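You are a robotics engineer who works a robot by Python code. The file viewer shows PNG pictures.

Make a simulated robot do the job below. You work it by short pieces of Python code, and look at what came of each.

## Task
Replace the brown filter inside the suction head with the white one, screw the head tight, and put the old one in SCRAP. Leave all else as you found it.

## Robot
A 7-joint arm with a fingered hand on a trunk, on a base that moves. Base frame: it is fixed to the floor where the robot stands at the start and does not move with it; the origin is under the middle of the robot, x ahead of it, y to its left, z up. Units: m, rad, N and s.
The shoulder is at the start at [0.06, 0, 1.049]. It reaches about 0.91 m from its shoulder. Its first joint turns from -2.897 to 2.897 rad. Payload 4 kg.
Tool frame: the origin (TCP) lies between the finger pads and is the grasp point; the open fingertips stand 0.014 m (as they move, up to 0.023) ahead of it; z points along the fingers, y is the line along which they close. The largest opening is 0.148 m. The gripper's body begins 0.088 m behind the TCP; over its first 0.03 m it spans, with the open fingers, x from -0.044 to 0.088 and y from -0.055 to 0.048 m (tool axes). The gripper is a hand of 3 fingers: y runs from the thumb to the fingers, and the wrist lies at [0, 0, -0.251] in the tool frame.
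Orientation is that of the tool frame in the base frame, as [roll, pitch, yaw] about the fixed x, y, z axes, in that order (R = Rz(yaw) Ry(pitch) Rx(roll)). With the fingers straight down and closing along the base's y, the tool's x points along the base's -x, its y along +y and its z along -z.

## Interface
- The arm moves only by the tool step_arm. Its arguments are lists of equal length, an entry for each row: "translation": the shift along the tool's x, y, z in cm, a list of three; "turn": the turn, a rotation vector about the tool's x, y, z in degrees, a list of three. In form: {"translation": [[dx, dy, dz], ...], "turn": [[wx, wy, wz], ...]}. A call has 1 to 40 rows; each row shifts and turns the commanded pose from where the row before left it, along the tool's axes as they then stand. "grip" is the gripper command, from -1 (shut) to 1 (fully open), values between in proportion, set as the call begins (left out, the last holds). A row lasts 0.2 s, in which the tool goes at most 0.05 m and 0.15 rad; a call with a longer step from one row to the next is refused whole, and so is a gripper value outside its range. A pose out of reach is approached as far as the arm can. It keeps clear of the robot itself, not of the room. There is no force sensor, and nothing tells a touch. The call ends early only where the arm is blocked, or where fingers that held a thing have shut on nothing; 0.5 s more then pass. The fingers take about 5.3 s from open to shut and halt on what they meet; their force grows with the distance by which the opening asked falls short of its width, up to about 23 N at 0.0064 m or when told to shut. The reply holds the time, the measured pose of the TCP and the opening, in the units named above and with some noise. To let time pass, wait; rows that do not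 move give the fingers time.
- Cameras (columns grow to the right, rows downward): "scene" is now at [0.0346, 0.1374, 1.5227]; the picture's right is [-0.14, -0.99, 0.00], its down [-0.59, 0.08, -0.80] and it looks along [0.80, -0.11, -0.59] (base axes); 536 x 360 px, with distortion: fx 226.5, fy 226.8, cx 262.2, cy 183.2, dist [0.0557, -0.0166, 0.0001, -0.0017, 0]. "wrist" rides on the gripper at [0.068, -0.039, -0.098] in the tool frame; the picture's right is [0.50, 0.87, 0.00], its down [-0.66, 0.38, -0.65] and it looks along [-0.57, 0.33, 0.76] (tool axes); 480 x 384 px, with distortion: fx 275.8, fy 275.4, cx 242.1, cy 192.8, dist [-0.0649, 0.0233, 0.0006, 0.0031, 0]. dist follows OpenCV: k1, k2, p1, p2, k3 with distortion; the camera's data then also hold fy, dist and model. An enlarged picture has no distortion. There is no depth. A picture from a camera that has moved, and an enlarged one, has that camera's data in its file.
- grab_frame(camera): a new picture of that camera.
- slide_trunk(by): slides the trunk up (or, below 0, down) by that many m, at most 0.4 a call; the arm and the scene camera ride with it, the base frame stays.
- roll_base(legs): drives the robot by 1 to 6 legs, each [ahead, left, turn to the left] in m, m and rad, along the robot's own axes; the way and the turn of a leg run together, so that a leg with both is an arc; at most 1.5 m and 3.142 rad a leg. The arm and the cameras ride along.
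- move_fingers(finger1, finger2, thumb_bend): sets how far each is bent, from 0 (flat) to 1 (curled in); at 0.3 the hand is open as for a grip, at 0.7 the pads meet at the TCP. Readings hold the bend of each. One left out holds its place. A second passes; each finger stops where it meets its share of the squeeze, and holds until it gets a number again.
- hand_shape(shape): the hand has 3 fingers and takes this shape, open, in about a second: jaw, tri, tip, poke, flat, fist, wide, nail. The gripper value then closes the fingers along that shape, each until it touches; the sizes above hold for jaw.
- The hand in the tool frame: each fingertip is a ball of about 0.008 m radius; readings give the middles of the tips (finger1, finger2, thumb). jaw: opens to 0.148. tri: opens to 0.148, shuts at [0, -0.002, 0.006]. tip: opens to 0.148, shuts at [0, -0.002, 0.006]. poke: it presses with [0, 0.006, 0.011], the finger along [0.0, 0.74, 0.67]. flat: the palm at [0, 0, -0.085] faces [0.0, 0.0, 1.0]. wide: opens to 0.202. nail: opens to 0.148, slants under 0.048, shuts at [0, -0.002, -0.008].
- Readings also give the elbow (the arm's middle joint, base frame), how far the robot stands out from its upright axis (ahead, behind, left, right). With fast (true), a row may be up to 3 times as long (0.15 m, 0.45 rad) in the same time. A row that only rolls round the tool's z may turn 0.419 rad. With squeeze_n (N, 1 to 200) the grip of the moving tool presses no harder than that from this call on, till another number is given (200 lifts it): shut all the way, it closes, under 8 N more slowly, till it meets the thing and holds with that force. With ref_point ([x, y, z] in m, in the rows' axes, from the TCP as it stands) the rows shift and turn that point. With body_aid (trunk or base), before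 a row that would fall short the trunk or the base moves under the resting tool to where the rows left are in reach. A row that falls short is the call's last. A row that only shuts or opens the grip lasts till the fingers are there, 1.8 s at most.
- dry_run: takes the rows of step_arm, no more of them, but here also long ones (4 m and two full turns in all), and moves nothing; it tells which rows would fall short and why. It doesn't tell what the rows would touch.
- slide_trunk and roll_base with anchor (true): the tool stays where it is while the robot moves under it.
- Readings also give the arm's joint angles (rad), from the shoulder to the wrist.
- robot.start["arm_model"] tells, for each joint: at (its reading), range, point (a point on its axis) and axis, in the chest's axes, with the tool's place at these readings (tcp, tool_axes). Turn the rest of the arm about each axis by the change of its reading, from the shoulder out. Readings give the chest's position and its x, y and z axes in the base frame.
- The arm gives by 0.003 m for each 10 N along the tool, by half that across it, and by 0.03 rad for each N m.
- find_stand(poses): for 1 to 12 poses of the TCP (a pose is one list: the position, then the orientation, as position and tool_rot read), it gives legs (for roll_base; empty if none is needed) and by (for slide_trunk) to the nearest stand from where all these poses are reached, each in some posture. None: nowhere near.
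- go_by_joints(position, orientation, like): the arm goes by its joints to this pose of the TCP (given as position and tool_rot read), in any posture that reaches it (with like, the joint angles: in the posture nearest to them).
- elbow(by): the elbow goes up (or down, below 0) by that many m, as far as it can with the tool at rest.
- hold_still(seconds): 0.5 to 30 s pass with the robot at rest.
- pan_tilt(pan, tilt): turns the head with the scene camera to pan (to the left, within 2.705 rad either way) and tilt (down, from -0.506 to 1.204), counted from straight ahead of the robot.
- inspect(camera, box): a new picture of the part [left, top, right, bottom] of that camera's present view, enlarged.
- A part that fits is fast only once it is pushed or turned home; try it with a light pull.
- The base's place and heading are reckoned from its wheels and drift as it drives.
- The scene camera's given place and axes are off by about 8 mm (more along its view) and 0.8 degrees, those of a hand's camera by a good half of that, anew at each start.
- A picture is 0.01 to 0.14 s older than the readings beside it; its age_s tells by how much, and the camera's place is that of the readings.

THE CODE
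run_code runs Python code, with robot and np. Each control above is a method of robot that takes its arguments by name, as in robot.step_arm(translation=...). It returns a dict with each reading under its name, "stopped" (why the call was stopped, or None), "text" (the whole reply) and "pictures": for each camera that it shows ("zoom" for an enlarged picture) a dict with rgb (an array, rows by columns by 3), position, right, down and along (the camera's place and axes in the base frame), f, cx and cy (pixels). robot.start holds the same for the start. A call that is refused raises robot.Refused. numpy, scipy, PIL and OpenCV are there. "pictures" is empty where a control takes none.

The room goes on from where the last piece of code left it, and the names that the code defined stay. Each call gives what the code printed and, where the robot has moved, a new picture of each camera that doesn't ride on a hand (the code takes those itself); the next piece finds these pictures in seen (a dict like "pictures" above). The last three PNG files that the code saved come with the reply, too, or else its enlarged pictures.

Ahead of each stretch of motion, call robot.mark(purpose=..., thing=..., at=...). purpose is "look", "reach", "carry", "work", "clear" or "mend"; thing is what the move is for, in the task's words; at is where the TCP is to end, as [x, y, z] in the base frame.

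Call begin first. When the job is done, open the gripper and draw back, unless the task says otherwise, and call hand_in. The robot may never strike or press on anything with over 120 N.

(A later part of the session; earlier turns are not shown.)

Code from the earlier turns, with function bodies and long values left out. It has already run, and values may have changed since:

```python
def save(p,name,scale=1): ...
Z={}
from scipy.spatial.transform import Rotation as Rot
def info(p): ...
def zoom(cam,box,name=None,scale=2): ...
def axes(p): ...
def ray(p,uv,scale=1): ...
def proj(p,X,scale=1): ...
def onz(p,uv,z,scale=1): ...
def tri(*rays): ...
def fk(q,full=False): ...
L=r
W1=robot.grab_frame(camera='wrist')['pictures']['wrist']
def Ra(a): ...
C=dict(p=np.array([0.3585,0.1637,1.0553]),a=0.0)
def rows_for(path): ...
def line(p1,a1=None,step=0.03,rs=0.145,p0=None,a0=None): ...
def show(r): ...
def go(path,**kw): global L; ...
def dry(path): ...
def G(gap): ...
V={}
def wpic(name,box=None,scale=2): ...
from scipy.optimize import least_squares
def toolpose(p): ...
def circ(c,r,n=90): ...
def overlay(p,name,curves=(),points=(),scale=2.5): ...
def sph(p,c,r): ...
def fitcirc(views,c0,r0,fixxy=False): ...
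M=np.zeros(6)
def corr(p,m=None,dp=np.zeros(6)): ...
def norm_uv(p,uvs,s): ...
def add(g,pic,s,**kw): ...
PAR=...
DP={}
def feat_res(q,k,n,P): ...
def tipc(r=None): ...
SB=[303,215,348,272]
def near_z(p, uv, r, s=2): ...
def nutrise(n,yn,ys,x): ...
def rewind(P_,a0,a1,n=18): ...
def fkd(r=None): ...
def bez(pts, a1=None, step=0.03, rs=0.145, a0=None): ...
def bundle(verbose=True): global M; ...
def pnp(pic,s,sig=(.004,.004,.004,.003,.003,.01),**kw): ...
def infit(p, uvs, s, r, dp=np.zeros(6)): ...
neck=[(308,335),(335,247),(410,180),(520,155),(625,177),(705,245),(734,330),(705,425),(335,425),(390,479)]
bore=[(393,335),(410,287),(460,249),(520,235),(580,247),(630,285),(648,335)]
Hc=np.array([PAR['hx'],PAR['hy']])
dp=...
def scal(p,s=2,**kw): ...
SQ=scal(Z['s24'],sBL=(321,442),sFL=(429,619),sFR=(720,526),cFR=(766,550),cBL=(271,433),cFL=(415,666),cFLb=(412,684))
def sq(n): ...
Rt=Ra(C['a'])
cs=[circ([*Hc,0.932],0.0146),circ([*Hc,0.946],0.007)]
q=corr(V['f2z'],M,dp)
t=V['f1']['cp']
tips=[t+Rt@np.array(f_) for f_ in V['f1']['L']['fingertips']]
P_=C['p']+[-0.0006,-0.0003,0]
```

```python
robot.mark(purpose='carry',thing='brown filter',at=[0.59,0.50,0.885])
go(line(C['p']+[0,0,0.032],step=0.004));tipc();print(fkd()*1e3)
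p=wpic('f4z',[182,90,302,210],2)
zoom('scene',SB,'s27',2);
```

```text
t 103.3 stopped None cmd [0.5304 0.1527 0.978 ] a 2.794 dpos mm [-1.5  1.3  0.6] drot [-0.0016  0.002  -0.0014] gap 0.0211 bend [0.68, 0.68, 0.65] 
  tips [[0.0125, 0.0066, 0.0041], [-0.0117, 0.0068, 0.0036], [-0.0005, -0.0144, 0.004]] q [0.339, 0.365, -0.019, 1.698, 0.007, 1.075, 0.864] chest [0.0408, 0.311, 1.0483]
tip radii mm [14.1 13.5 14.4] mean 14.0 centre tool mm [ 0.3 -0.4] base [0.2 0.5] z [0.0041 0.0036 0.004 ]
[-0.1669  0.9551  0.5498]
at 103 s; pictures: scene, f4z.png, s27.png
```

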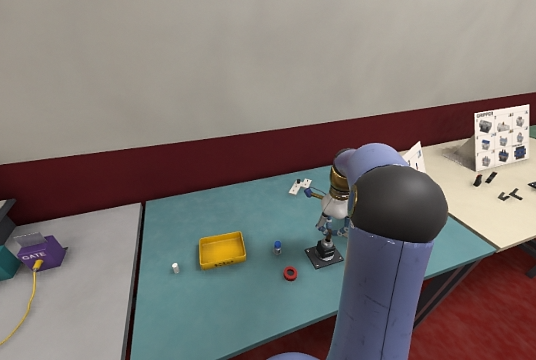

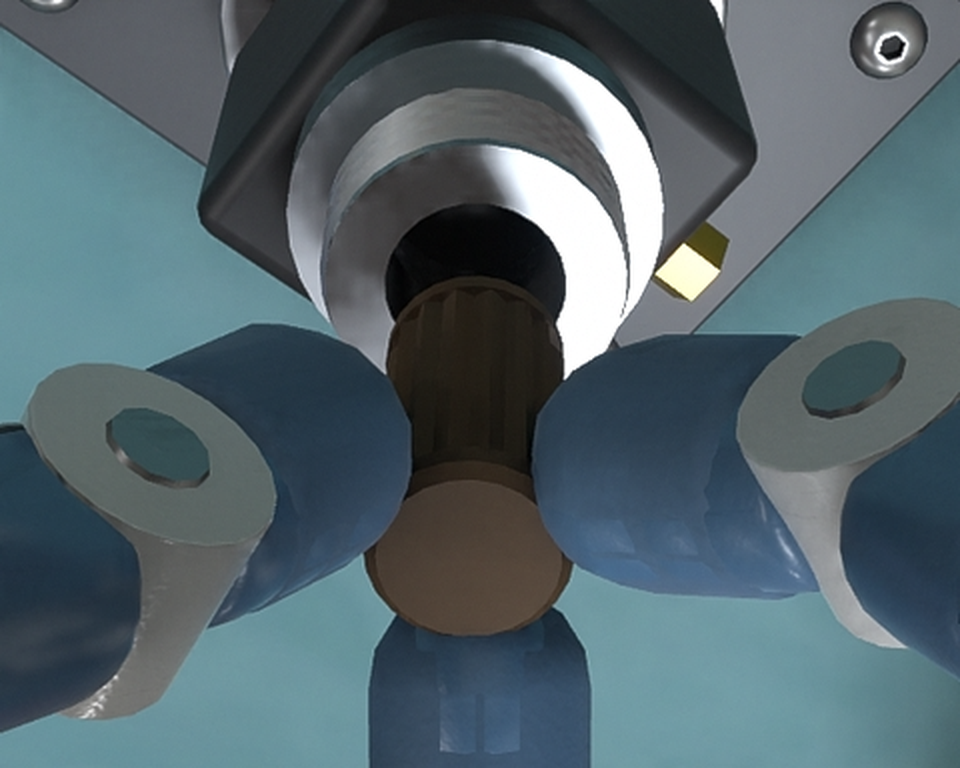

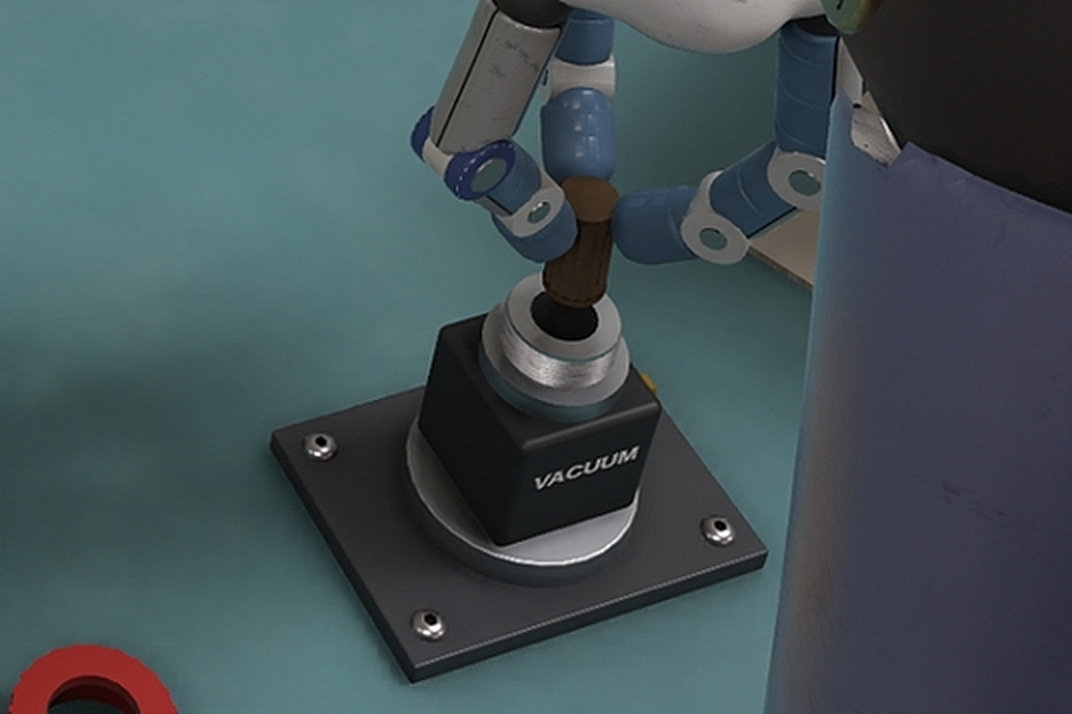

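```python
def sc(p):
    q=dict(p);q.update({k:SQ[k] for k in('position','right','down','along')});return q
s1=sc(Z['st1'])
W1['cp']=np.array([0.3585,0.1637,1.0553]);W1['ca']=0.;w1=corr(W1,M,DP['v1'])
for nm,u,v in (('FR',(962,362),(662,507)),('BR',(905,100),(584,570)),('BL',(448,180),(706,601)),('FL',(457,463),(781,547))):
    print(nm,tri(ray(s1,u,2),ray(w1,v,2)),onz(s1,u,0.88,2))
print('floor',onz(s1,(490,532),0.85,2),onz(s1,(955,438),0.85,2))
print('white base',onz(s1,(193,533),0.8503,2),'top',onz(s1,(169,469),0.8823,2))
p=V['f4z']
print('top',infit(p,[(376,557),(403,503),(469,480),(535,503),(562,557),(535,611),(469,634),(403,611)],2,0.007))
print('bottom',infit(p,[(387,360),(398,320),(430,287),(476,275),(522,287),(553,320),(564,360)],2,0.008))
```

```text
FR (array([0.5304, 0.4274, 0.8913]), [0.0035, 0.0035]) [0.5432 0.4268 0.88  ]
BR (array([0.6438, 0.4381, 0.8829]), [0.0008, 0.0008]) [0.6475 0.4378 0.88  ]
BL (array([0.6297, 0.583 , 0.8831]), [0.0, 0.0]) [0.6324 0.5836 0.88  ]
FL (array([0.5252, 0.5718, 0.8827]), [0.0001, 0.0001]) [0.5273 0.5724 0.88  ]
floor [0.5242 0.5671 0.85  ] [0.5385 0.4304 0.85  ]
white base [0.5347 0.6527 0.8503] top [0.5341 0.6527 0.8823]
top (array([0.0012, 0.0025, 0.0006]), array([-0.13, -0.01,  0.14,  0.  , -0.13, -0.02,  0.15, -0.01]))
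bottom (array([-0.0009, -0.0008, -0.035 ]), array([ 0.08, -0.16,  0.01,  0.1 ,  0.05, -0.17,  0.07]))
at 103 s; pictures: none, as the robot has not moved
```

```python
TRAY=np.array([0.585,0.508]);WF=np.array([0.5344,0.6527])
robot.mark(purpose='carry',thing='brown filter to SCRAP',at=[*TRAY,0.887])
path=bez([C['p'],[0.54,0.22,1.0],[*TRAY,1.0],[*TRAY,0.98],[*TRAY,0.897]],step=0.035)+line([*TRAY,0.887],p0=[*TRAY,0.897],step=0.005)
go(path);tipc();print(fkd()*1e3)
p=wpic('f5')
zoom('scene',[160,200,270,290],'s28',2);
```

```text
t 106.9 stopped None cmd [0.585 0.508 0.887] a 2.794 dpos mm [-1.1  0.6  2. ] drot [-0.0016  0.002  -0.0014] gap 0.0207 bend [0.68, 0.68, 0.65] 
  tips [[0.0114, 0.0066, 0.0038], [-0.0117, 0.0068, 0.0036], [-0.0007, -0.0139, 0.0036]] q [-0.288, 0.661, 0.147, 1.515, -0.11, 0.969, 1.688] chest [0.0408, 0.311, 1.0481]
tip radii mm [13.2 13.5 13.9] mean 13.5 centre tool mm [-0.2 -0.4] base [-0.3  0.3] z [0.0038 0.0036 0.0036]
[-0.8293  2.5022  2.2408]
at 107 s; pictures: scene, f5.png, s28.png
```

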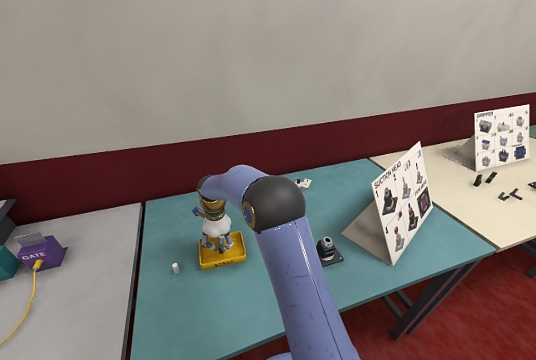

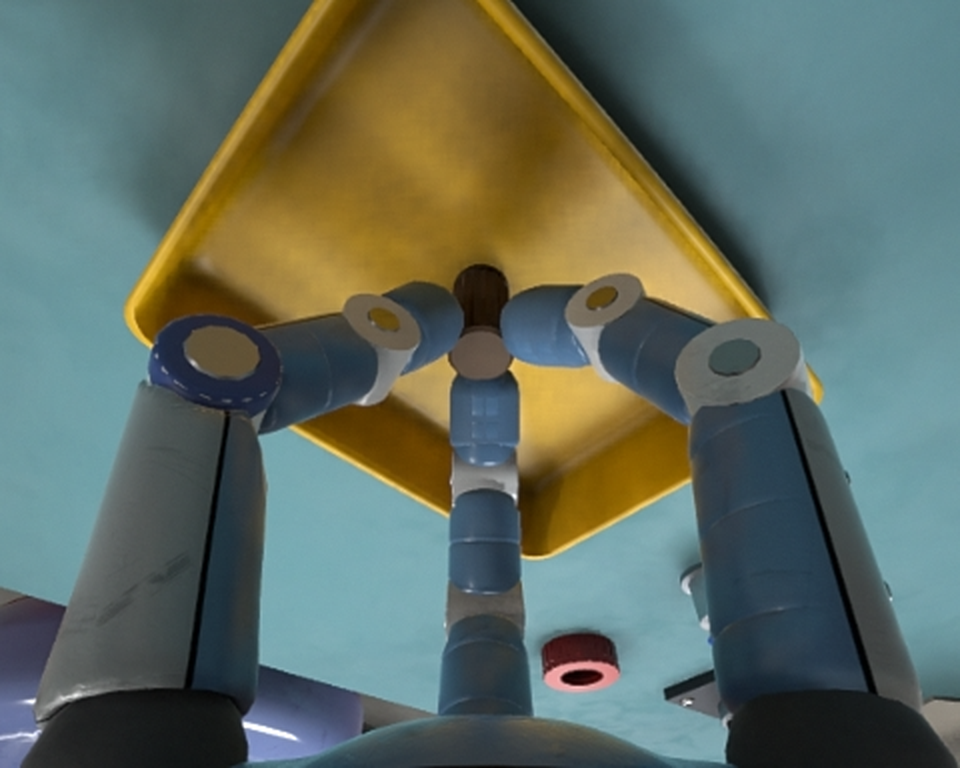

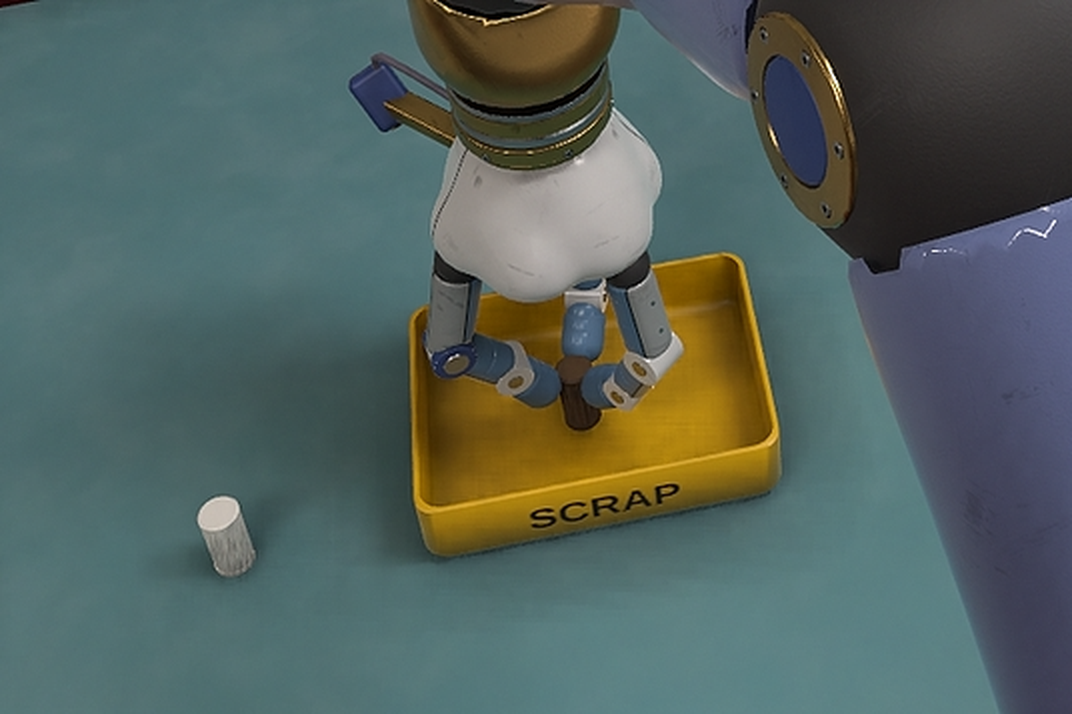

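```python
robot.mark(purpose='clear',thing='brown filter in SCRAP',at=[*TRAY,0.93])
go([(C['p'],C['a'])],grip=G(0.044))
robot.mark(purpose='reach',thing='white filter',at=[*WF,0.883])
T_=WF+[0.001,-0.001]
path=bez([C['p'],[*TRAY,0.96],[*TRAY,0.96],[*T_,0.97],[*T_,0.898]],step=0.03)
go(path);tipc();print(fkd()*1e3)
p=wpic('g1',[182,90,302,210],2)
zoom('scene',[140,200,250,290],'s29',2);
```

```text
t 108.2 stopped None cmd [0.585 0.508 0.887] a 2.794 dpos mm [-0.4  0.9  1.2] drot [-0.0016  0.001  -0.0014] gap 0.0431 bend [0.59, 0.59, 0.58] 
  tips [[0.0251, 0.0143, 0.0061], [-0.0253, 0.0144, 0.0058], [-0.0001, -0.0284, 0.0063]] q [-0.288, 0.663, 0.145, 1.515, -0.112, 0.969, 1.689] chest [0.041, 0.3111, 1.0481]
t 110.7 stopped None cmd [0.5354 0.6517 0.898 ] a 2.794 dpos mm [0.2 1.9 0.5] drot [-0.0016  0.001  -0.0014] gap 0.0436 bend [0.58, 0.59, 0.58] 
  tips [[0.0261, 0.0147, 0.0059], [-0.0252, 0.0157, 0.0061], [-0.0001, -0.0302, 0.0059]] q [-0.55, 0.742, 0.183, 1.344, -0.145, 1.068, 1.981] chest [0.0409, 0.3111, 1.0489]
tip radii mm [30.  29.7 30.2] mean 29.9 centre tool mm [ 0.2 -0.3] base [0.1 0.3] z [0.0059 0.0061 0.0059]
[ 0.9091  0.6523 -0.0281]
at 111 s; pictures: scene, g1.png, s29.png
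```

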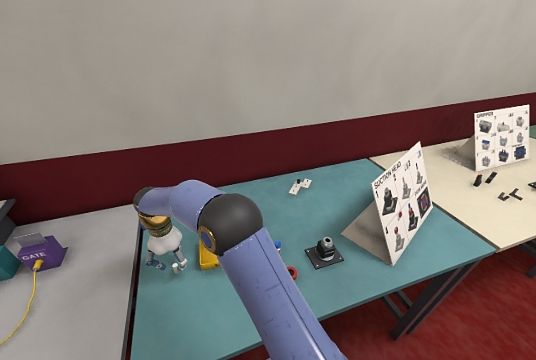

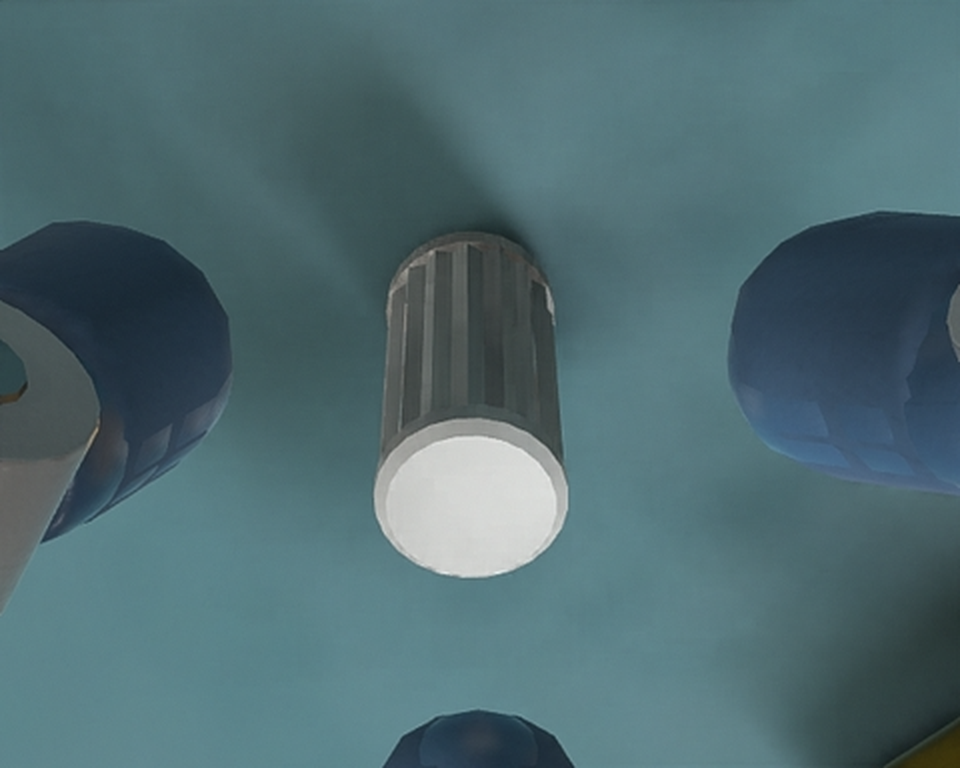

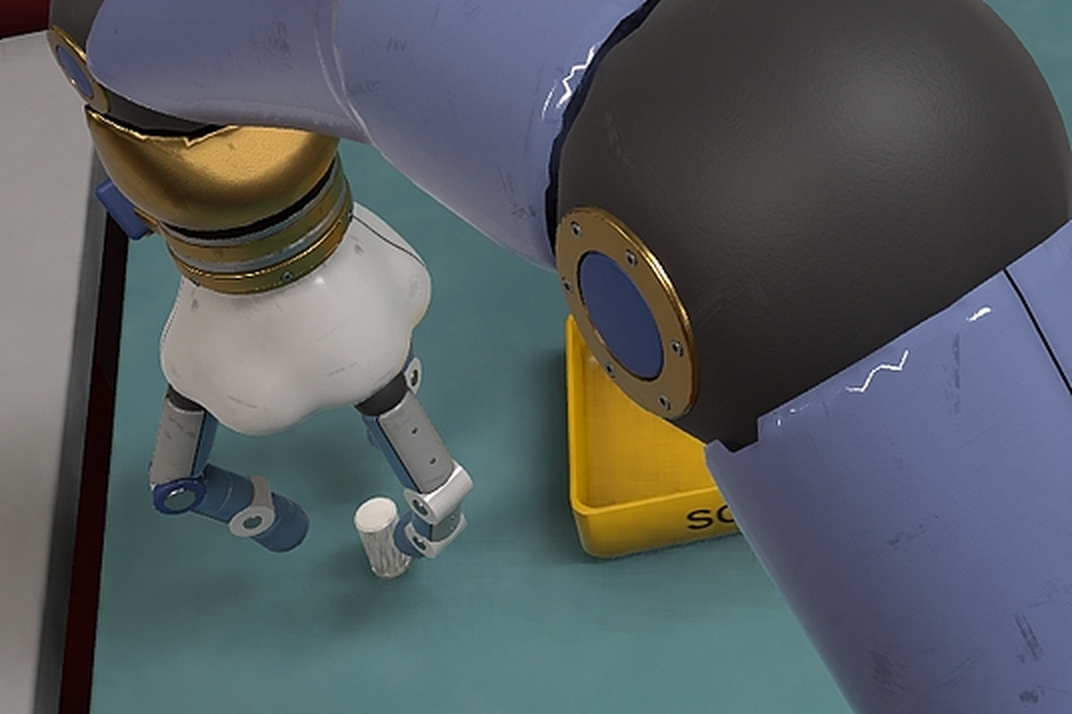

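```python
p=V['g1'];q=corr(p)
top=[(386,506),(411,456),(471,435),(532,456),(557,506),(532,556),(471,577),(411,556)]
rim=[(374,497),(402,441),(471,418),(540,441),(568,497)]
bot=[(386,311),(397,272),(428,243),(470,232),(512,243),(543,272),(555,311)]
print(infit(p,top,2,0.007));print(infit(p,rim,2,0.008));print(infit(p,bot,2,0.008))
def res(x):
    out=[]
    for uvs,z,r in ((top,x[2],x[3]),(rim,x[2]-0.001,x[4]),(bot,0.8503+0.001,x[4])):
        out+=[(np.linalg.norm(onz(q,uv,z,2)[:2]-x[:2])-r)*1e3 for uv in uvs]
    return out
o=least_squares(res,[*WF,0.882,0.007,0.008],x_scale=1e-3);print(o.x,o.x[:2]-C['p'][:2],np.round(o.fun,2))
```

```text
(array([-0.0016, -0.0011, -0.0123]), array([-0.06, -0.01,  0.07, -0.  , -0.06, -0.01,  0.07, -0.01]))
(array([-0.0021, -0.0016, -0.0145]), array([-0.  ,  0.02, -0.03,  0.02, -0.01]))
(array([-0.0016, -0.0009, -0.0442]), array([ 0.02, -0.06, -0.  ,  0.09, -0.02, -0.09,  0.06]))
[0.533  0.6497 0.884  0.0071 0.0081] [-0.0024 -0.002 ] [-0.11 -0.05  0.06  0.03 -0.    0.04  0.09 -0.04 -0.09  0.01  0.01  0.04 -0.06  0.12  0.01  0.03  0.09 -0.05 -0.14  0.02]
at 111 s; pictures: none, as the robot has not moved
```

```python
P_=np.array([C['p'][0]-0.0021,C['p'][1]-0.0016,0.8835])
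robot.mark(purpose='reach',thing='white filter',at=P_.tolist())
go(line(P_,step=0.005),grip=G(0.026));tipc();print(fkd()*1e3)
p=wpic('g2',[182,110,302,230],2)
```

```text
t 111.7 stopped None cmd [0.5333 0.6501 0.8835] a 2.794 dpos mm [-0.5  0.4  0.3] drot [-0.0016  0.001  -0.0014] gap 0.0264 bend [0.65, 0.65, 0.63] 
  tips [[0.0158, 0.0091, 0.0043], [-0.0156, 0.0082, 0.0039], [-0.0005, -0.0179, 0.0054]] q [-0.552, 0.749, 0.18, 1.381, -0.147, 1.023, 1.983] chest [0.0409, 0.3111, 1.0488]
tip radii mm [18.2 17.6 17.9] mean 17.9 centre tool mm [0.4 0. ] base [0.3 0.1] z [0.0043 0.0039 0.0054]
[-0.9431  0.8796 -0.4652]
at 112 s; pictures: scene, g2.png
```

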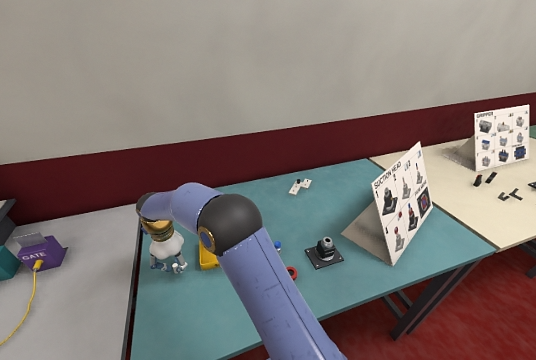

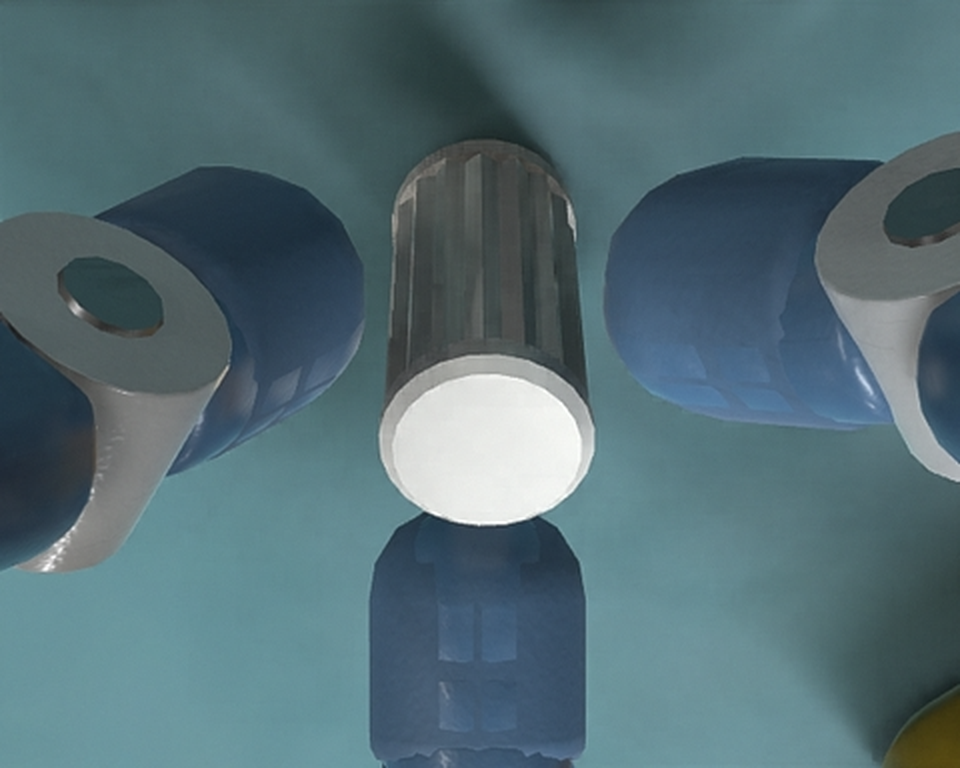

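```python
print(infit(V['g2'],[(392,449),(420,396),(487,373),(554,396),(582,449),(554,503),(487,525),(420,503)],2,0.0071))
go([(C['p'],C['a'])]*2,grip=G(0.009),squeeze_n=10);tipc();print(fkd()*1e3)
p=wpic('g3',[182,110,302,230],2)
```

```text
(array([0.001 , 0.0003, 0.0007]), array([-0.04, -0.01,  0.08, -0.04, -0.04,  0.02,  0.04, -0.02]))
t 112.9 stopped None cmd [0.5333 0.6501 0.8835] a 2.794 dpos mm [-0.5  0.4  0.4] drot [-0.0016  0.001  -0.0014] gap 0.0132 bend [0.67, 0.68, 0.67] 
  tips [[0.013, 0.0077, 0.0056], [-0.011, 0.0058, 0.0055], [-0.0002, -0.0127, 0.005]] q [-0.552, 0.749, 0.18, 1.381, -0.147, 1.023, 1.983] chest [0.041, 0.3111, 1.0488]
tip radii mm [15.1 12.4 12.7] mean 13.4 centre tool mm [1.5 0.7] base [ 1.7 -0.1] z [0.0056 0.0055 0.005 ]
[-0.8597  0.863  -0.5483]
at 113 s; pictures: scene, g3.png
```

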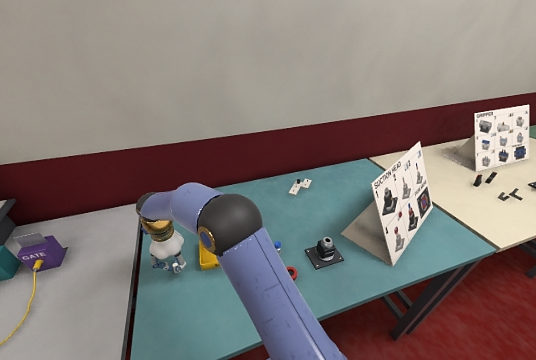

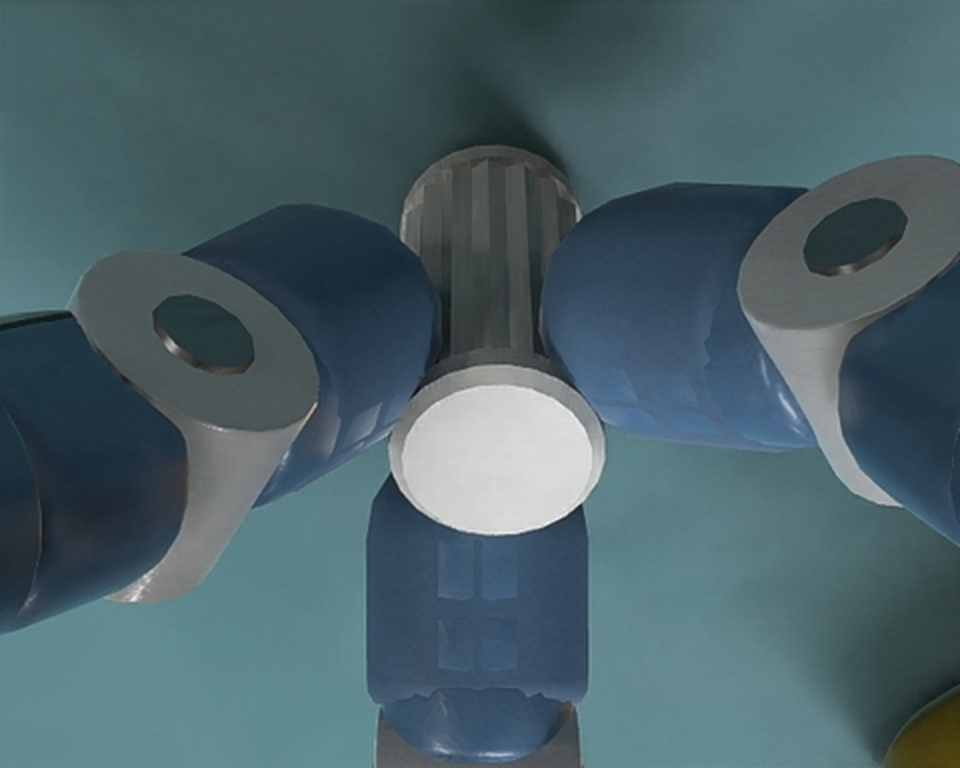

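```python
robot.mark(purpose='carry',thing='white filter into the suction head',at=[*Hc,0.948])
T_=Hc+[-0.0003,-0.0003]
p0=C['p'].copy()
path=bez([p0,[*p0[:2],1.0],[*p0[:2],1.0],[*T_,1.03],[*T_,1.03],[*T_,0.980]],step=0.04)+line([*T_,0.971],p0=[*T_,0.980],step=0.003)
print(np.array([q[0] for q in path]))
go(path);tipc();print(fkd()*1e3)
p=wpic('g4',[120,0,370,290],2.5);p=wpic('g4z',[182,90,302,210],2.5)
zoom('scene',SB,'s30',2);
```

```text
[[0.5333 0.65   0.8987]
 [0.5333 0.6466 0.9289]
 [0.5331 0.626  0.96  ]
 [0.5328 0.5926 0.9777]
 [0.5325 0.5561 0.9884]
 [0.5322 0.5188 0.9958]
 [0.5319 0.4812 1.0014]
 [0.5315 0.4435 1.0059]
 [0.5312 0.4056 1.0094]
 [0.5309 0.3677 1.0123]
 [0.5306 0.3298 1.0145]
 [0.5303 0.2918 1.016 ]
 [0.5299 0.2538 1.0166]
 [0.5296 0.2158 1.0157]
 [0.5293 0.1781 1.0112]
 [0.5291 0.1538 0.9951]
 [0.5291 0.1523 0.98  ]
 [0.5291 0.1523 0.977 ]
 [0.5291 0.1523 0.974 ]
 [0.5291 0.1523 0.971 ]]
t 117.2 stopped None cmd [0.5291 0.1523 0.971 ] a 2.794 dpos mm [-0.7  2.2  0.8] drot [-0.0016  0.001  -0.0014] gap 0.0132 bend [0.67, 0.68, 0.67] 
  tips [[0.013, 0.0077, 0.0056], [-0.011, 0.0058, 0.0055], [-0.0002, -0.0127, 0.005]] q [0.319, 0.37, -0.045, 1.716, 0.019, 1.054, 0.853] chest [0.041, 0.3109, 1.0483]
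tip radii mm [15.1 12.4 12.7] mean 13.4 centre tool mm [1.5 0.7] base [ 1.7 -0.1] z [0.0056 0.0055 0.005 ]
[-0.4254  1.7383 -0.1508]
at 117 s; pictures: scene, g4.png, g4z.png, s30.png
```

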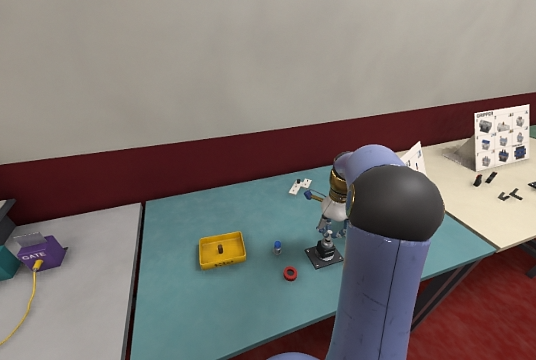

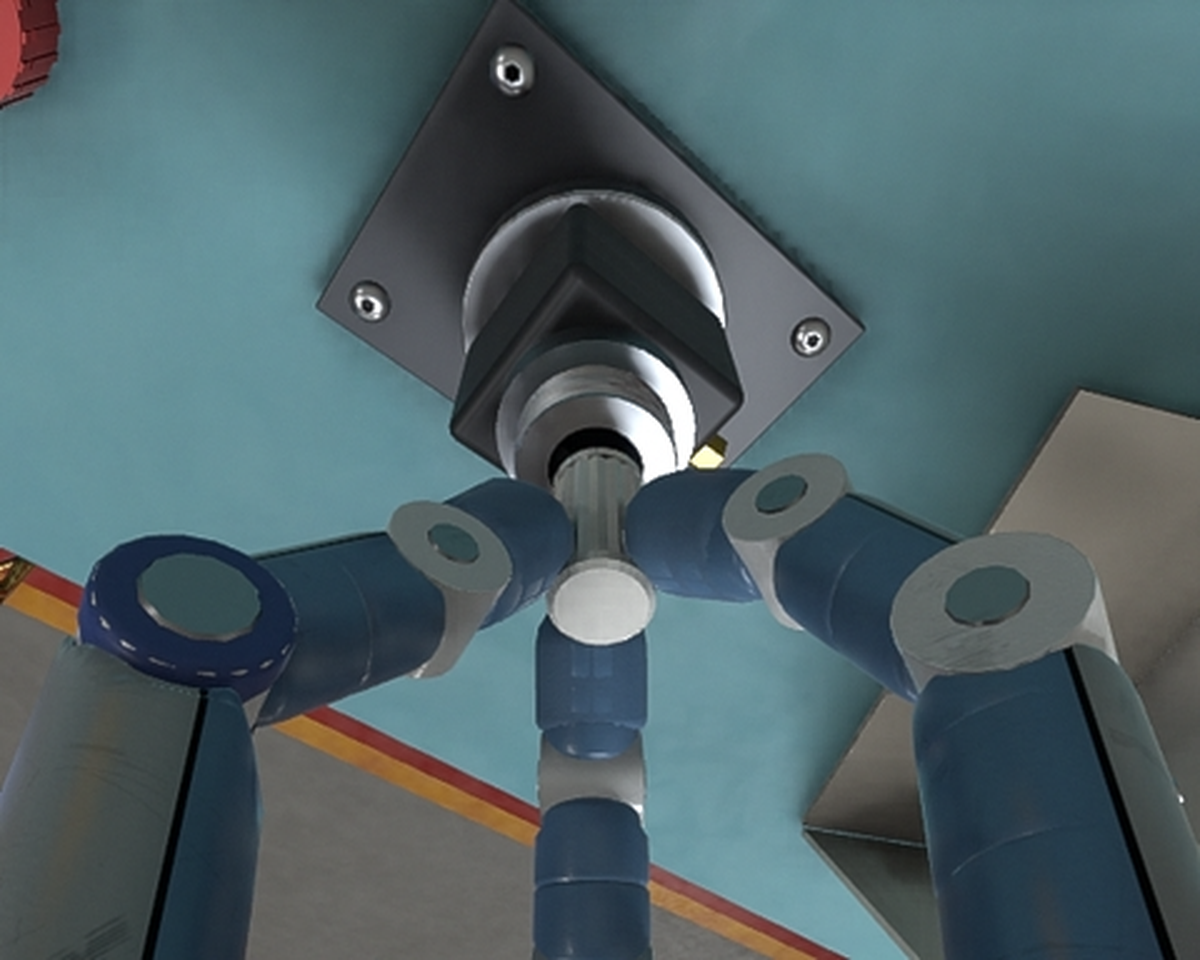

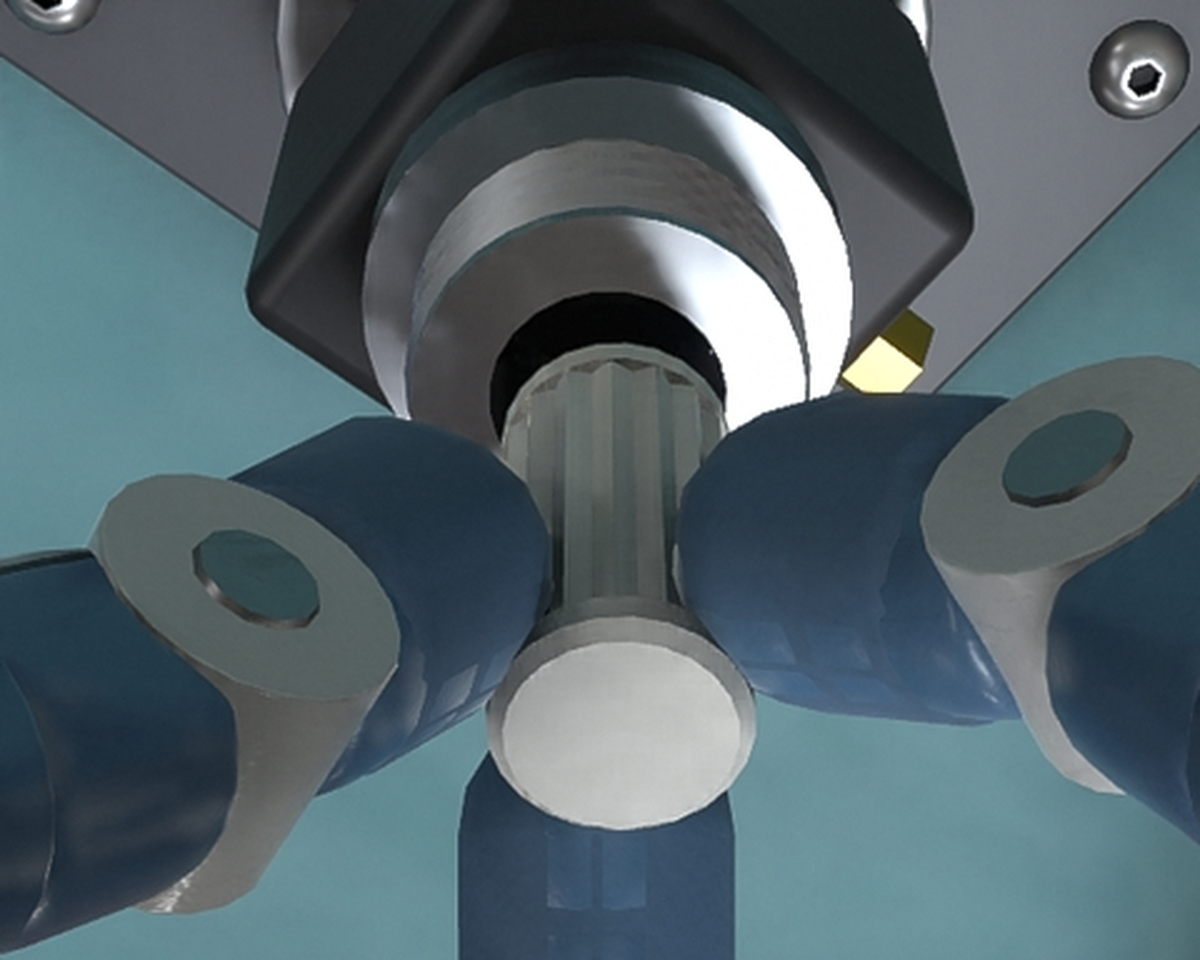

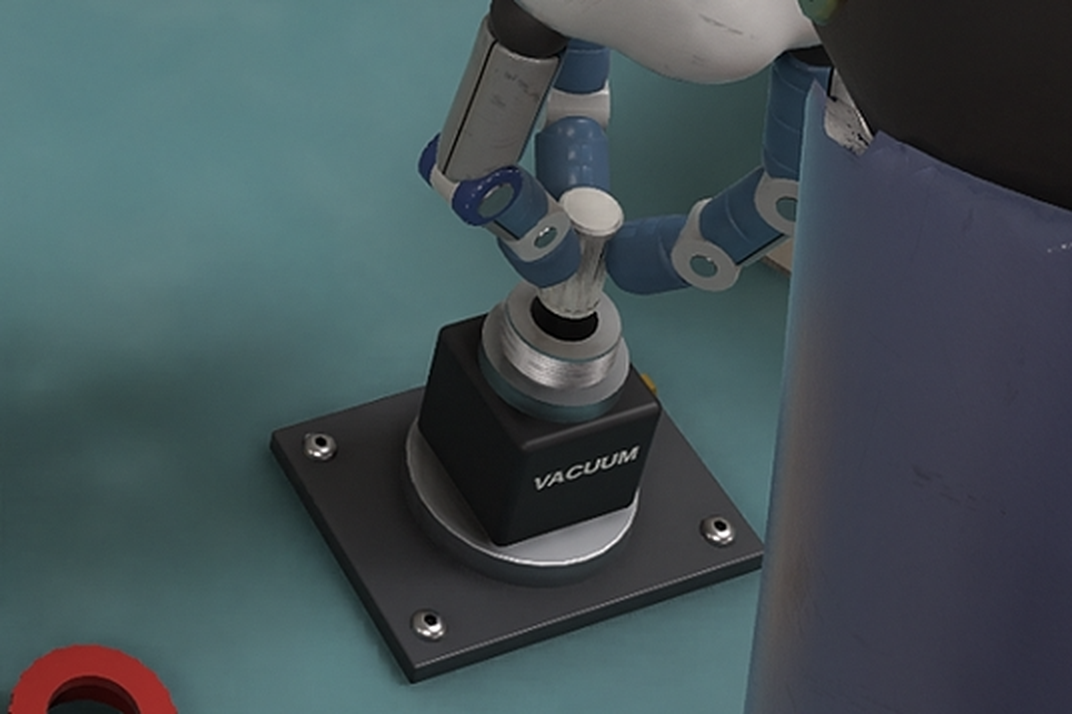

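```python
def pnp2(items,sig=(.004,.004,.002,.002,.002,.01)):
    ob=[(V[pic],k,norm_uv(V[pic],v,s)) for pic,s,kw in items for k,v in kw.items()]
    mu=np.array([0,0,0,-.0013,-.001,-.0025])
    def res(x): return np.concatenate([(x-mu)/np.array(sig)]+[feat_res(corr(p,M,x),k,n,PAR) for p,k,n in ob])
    r=least_squares(res,np.zeros(6),x_scale=1e-3);sd=np.sqrt(np.diag(np.linalg.inv(r.jac.T@r.jac)))
    print('true-cmd (mm,mrad)',np.round(r.x*1e3,1),'sd',np.round(sd*1e3,1),'rms %.2f'%np.sqrt(np.mean(r.fun**2)));return r.x
dp=pnp2([('g4',2.5,dict(sBL=(512,73),sBR=(813,340),sFL=(367,305),cBR=(865,328),cFL=(316,305))),('g4z',2.5,dict(bore=[(490,400),(510,337),(555,304),(608,293),(662,304),(706,337),(726,400)],neck=[(410,390),(445,298),(520,234),(608,216),(700,235),(775,298),(806,390)]))])
q=corr(V['g4z'],M,dp)
tp=fitcirc([(q,[(503,737),(538,670),(622,642),(706,670),(741,737),(706,803),(622,830),(538,803)],2.5),(SQ,[(565,208),(575,192),(592,188),(612,195),(622,211),(612,227),(596,230),(574,224)],2)],np.r_[Hc,0.972],0.007);print('top',tp,(tp[0][:2]-Hc)*1e3)
bt=fitcirc([(q,[(502,445),(520,393),(560,358),(614,344),(668,358),(709,393),(727,440)],2.5),(SQ,[(538,293),(547,309),(570,318),(592,313),(601,298)],2)],np.r_[Hc,0.94],0.008);print('bot',bt,(bt[0][:2]-Hc)*1e3)
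print('bore scene',fitcirc([(SQ,[(531,314),(540,332),(566,341),(590,334),(598,320)],2),(q,[(490,400),(510,337),(555,304),(608,293),(662,304),(706,337),(726,400)],2.5)],np.r_[Hc,0.932],0.0087),Hc)
p=zoom('scene',[318,232,334,246],'s30z',2)
```

```text
true-cmd (mm,mrad) [-0.4  0.9  0.1 -2.5 -0.7 -2.3] sd [0.2 0.2 0.3 1.4 1.3 1.4] rms 0.53
top (array([0.5296, 0.1519, 0.9718, 0.0072]), array([ 0.12,  0.23,  0.19, -0.08, -0.24, -0.23, -0.2 , -0.06, -0.28, -0.62,  0.2 ,  0.71,  0.29, -0.29, -0.23,  0.49])) [ 0.2489 -0.7682]
bot (array([0.5297, 0.1523, 0.9392, 0.0082]), array([-0.07,  0.01,  0.2 ,  0.31,  0.05, -0.16, -0.2 , -0.4 ,  0.15, -0.07, -0.2 ,  0.37])) [ 0.3793 -0.2889]
bore scene (array([0.5292, 0.1524, 0.9315, 0.0087]), array([-0.32,  0.53, -0.11, -0.36,  0.26, -0.02,  0.07, -0.04, -0.07, -0.03,  0.06,  0.03])) [0.5294 0.1526]
at 117 s; pictures: s30z.png
```

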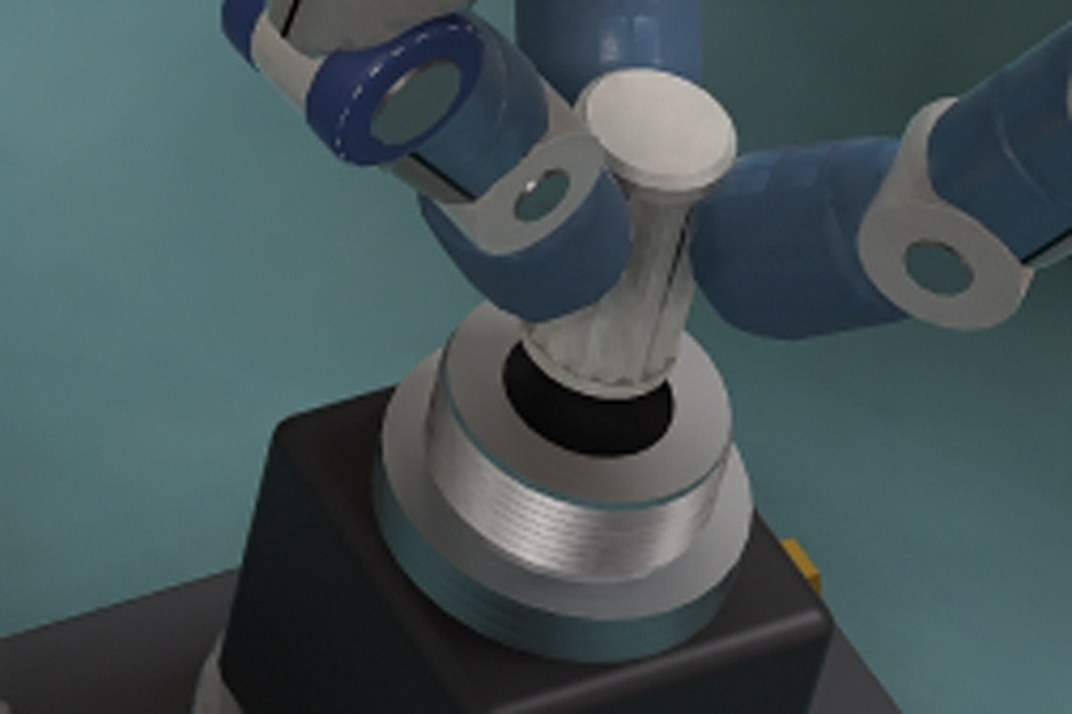

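```python
T_=C['p'][:2]+[-0.0005,0.0002]
go(line([*T_,0.960],step=0.002));e_=fkd();print(e_*1e3)
p=wpic('g5z',[182,90,302,210],2.5)
zoom('scene',[314,230,338,250],'s31',2);
```

```text
t 118.9 stopped None cmd [0.5286 0.1525 0.96  ] a 2.794 dpos mm [-1.7  1.4  0.9] drot [-0.0016  0.001  -0.0014] gap 0.0131 bend [0.67, 0.68, 0.67] 
  tips [[0.013, 0.0077, 0.0056], [-0.0116, 0.0065, 0.005], [-0.0002, -0.0127, 0.005]] q [0.318, 0.379, -0.045, 1.738, 0.019, 1.023, 0.853] chest [0.0409, 0.311, 1.0483]
[-1.2429  2.3524  0.2684]
at 119 s; pictures: scene, g5z.png, s31.png
```

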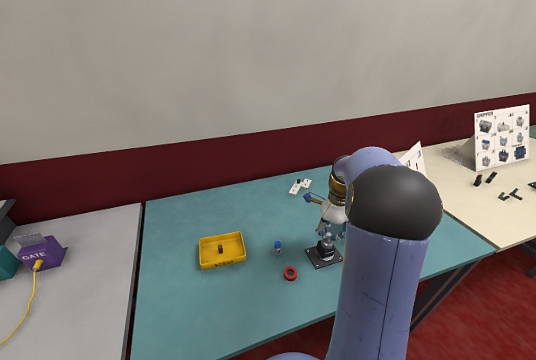

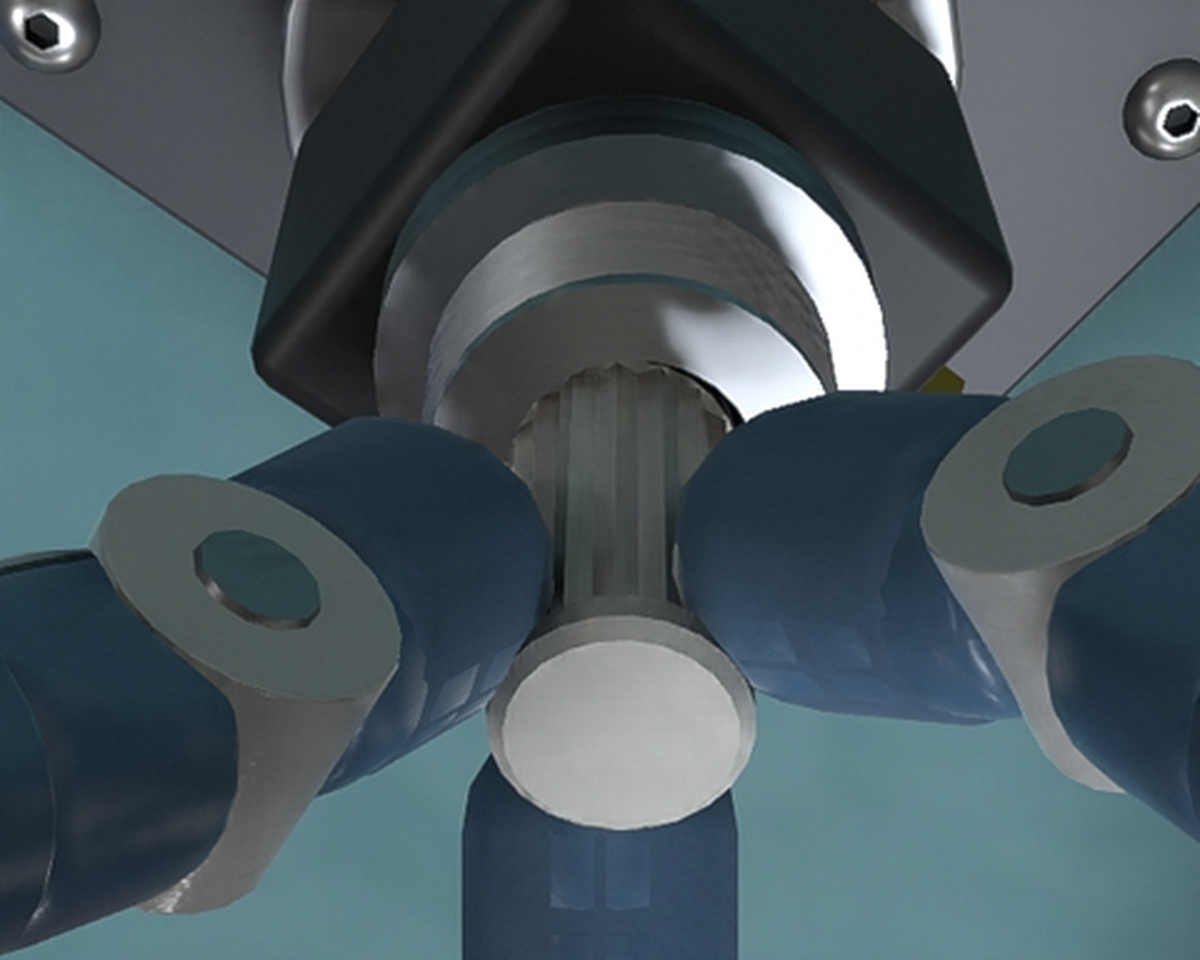

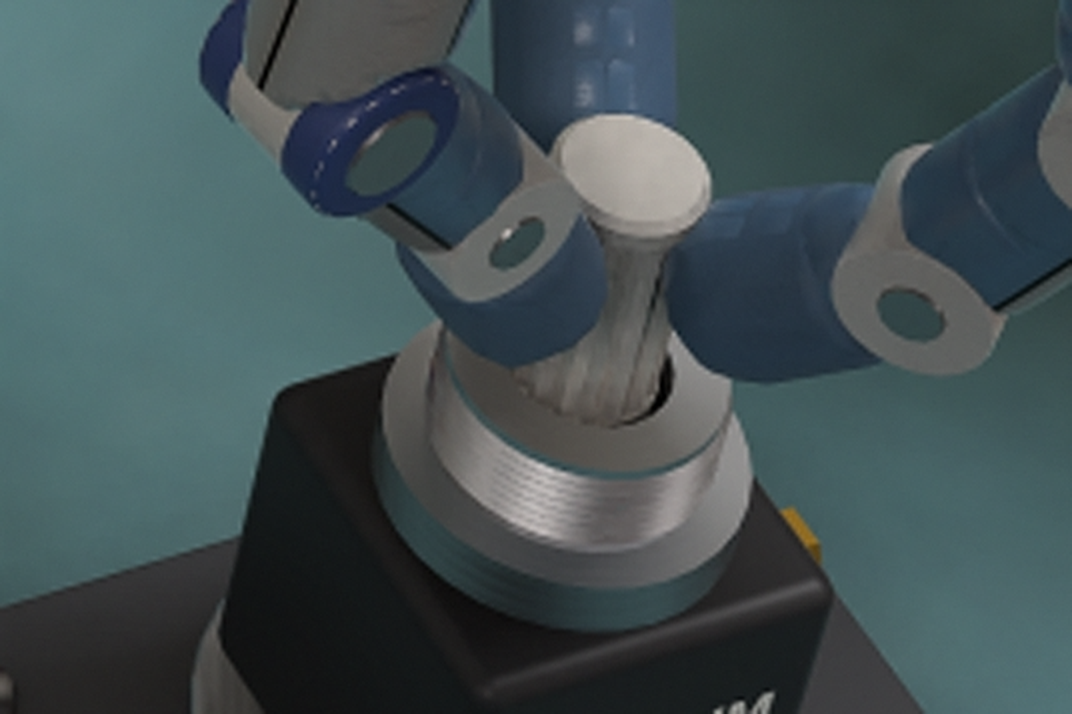

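```python
T_=C['p'][:2]+[0.0007,-0.0006]
go(line([*T_,0.957],step=0.002)+line([*T_,0.9458],p0=[*T_,0.957],step=0.0025));e_=fkd();print(e_*1e3);tipc()
p=wpic('g6z',[182,90,302,210],2.5)
zoom('scene',[314,230,338,250],'s32',2);
```

```text
t 120.6 stopped None cmd [0.5293 0.1519 0.9458] a 2.794 dpos mm [-1.1  1.6  1.3] drot [-0.0016  0.001  -0.0014] gap 0.0131 bend [0.67, 0.68, 0.67] 
  tips [[0.013, 0.0077, 0.0056], [-0.0116, 0.0065, 0.005], [-0.0002, -0.0127, 0.005]] q [0.318, 0.4, -0.047, 1.751, 0.021, 0.99, 0.85] chest [0.0409, 0.3109, 1.0483]
[-1.0748  1.7993  1.0859]
tip radii mm [15.1 13.3 12.7] mean 13.7 centre tool mm [1. 1.] base [ 1.3 -0.6] z [0.0056 0.005  0.005 ]
at 121 s; pictures: scene, g6z.png, s32.png
```

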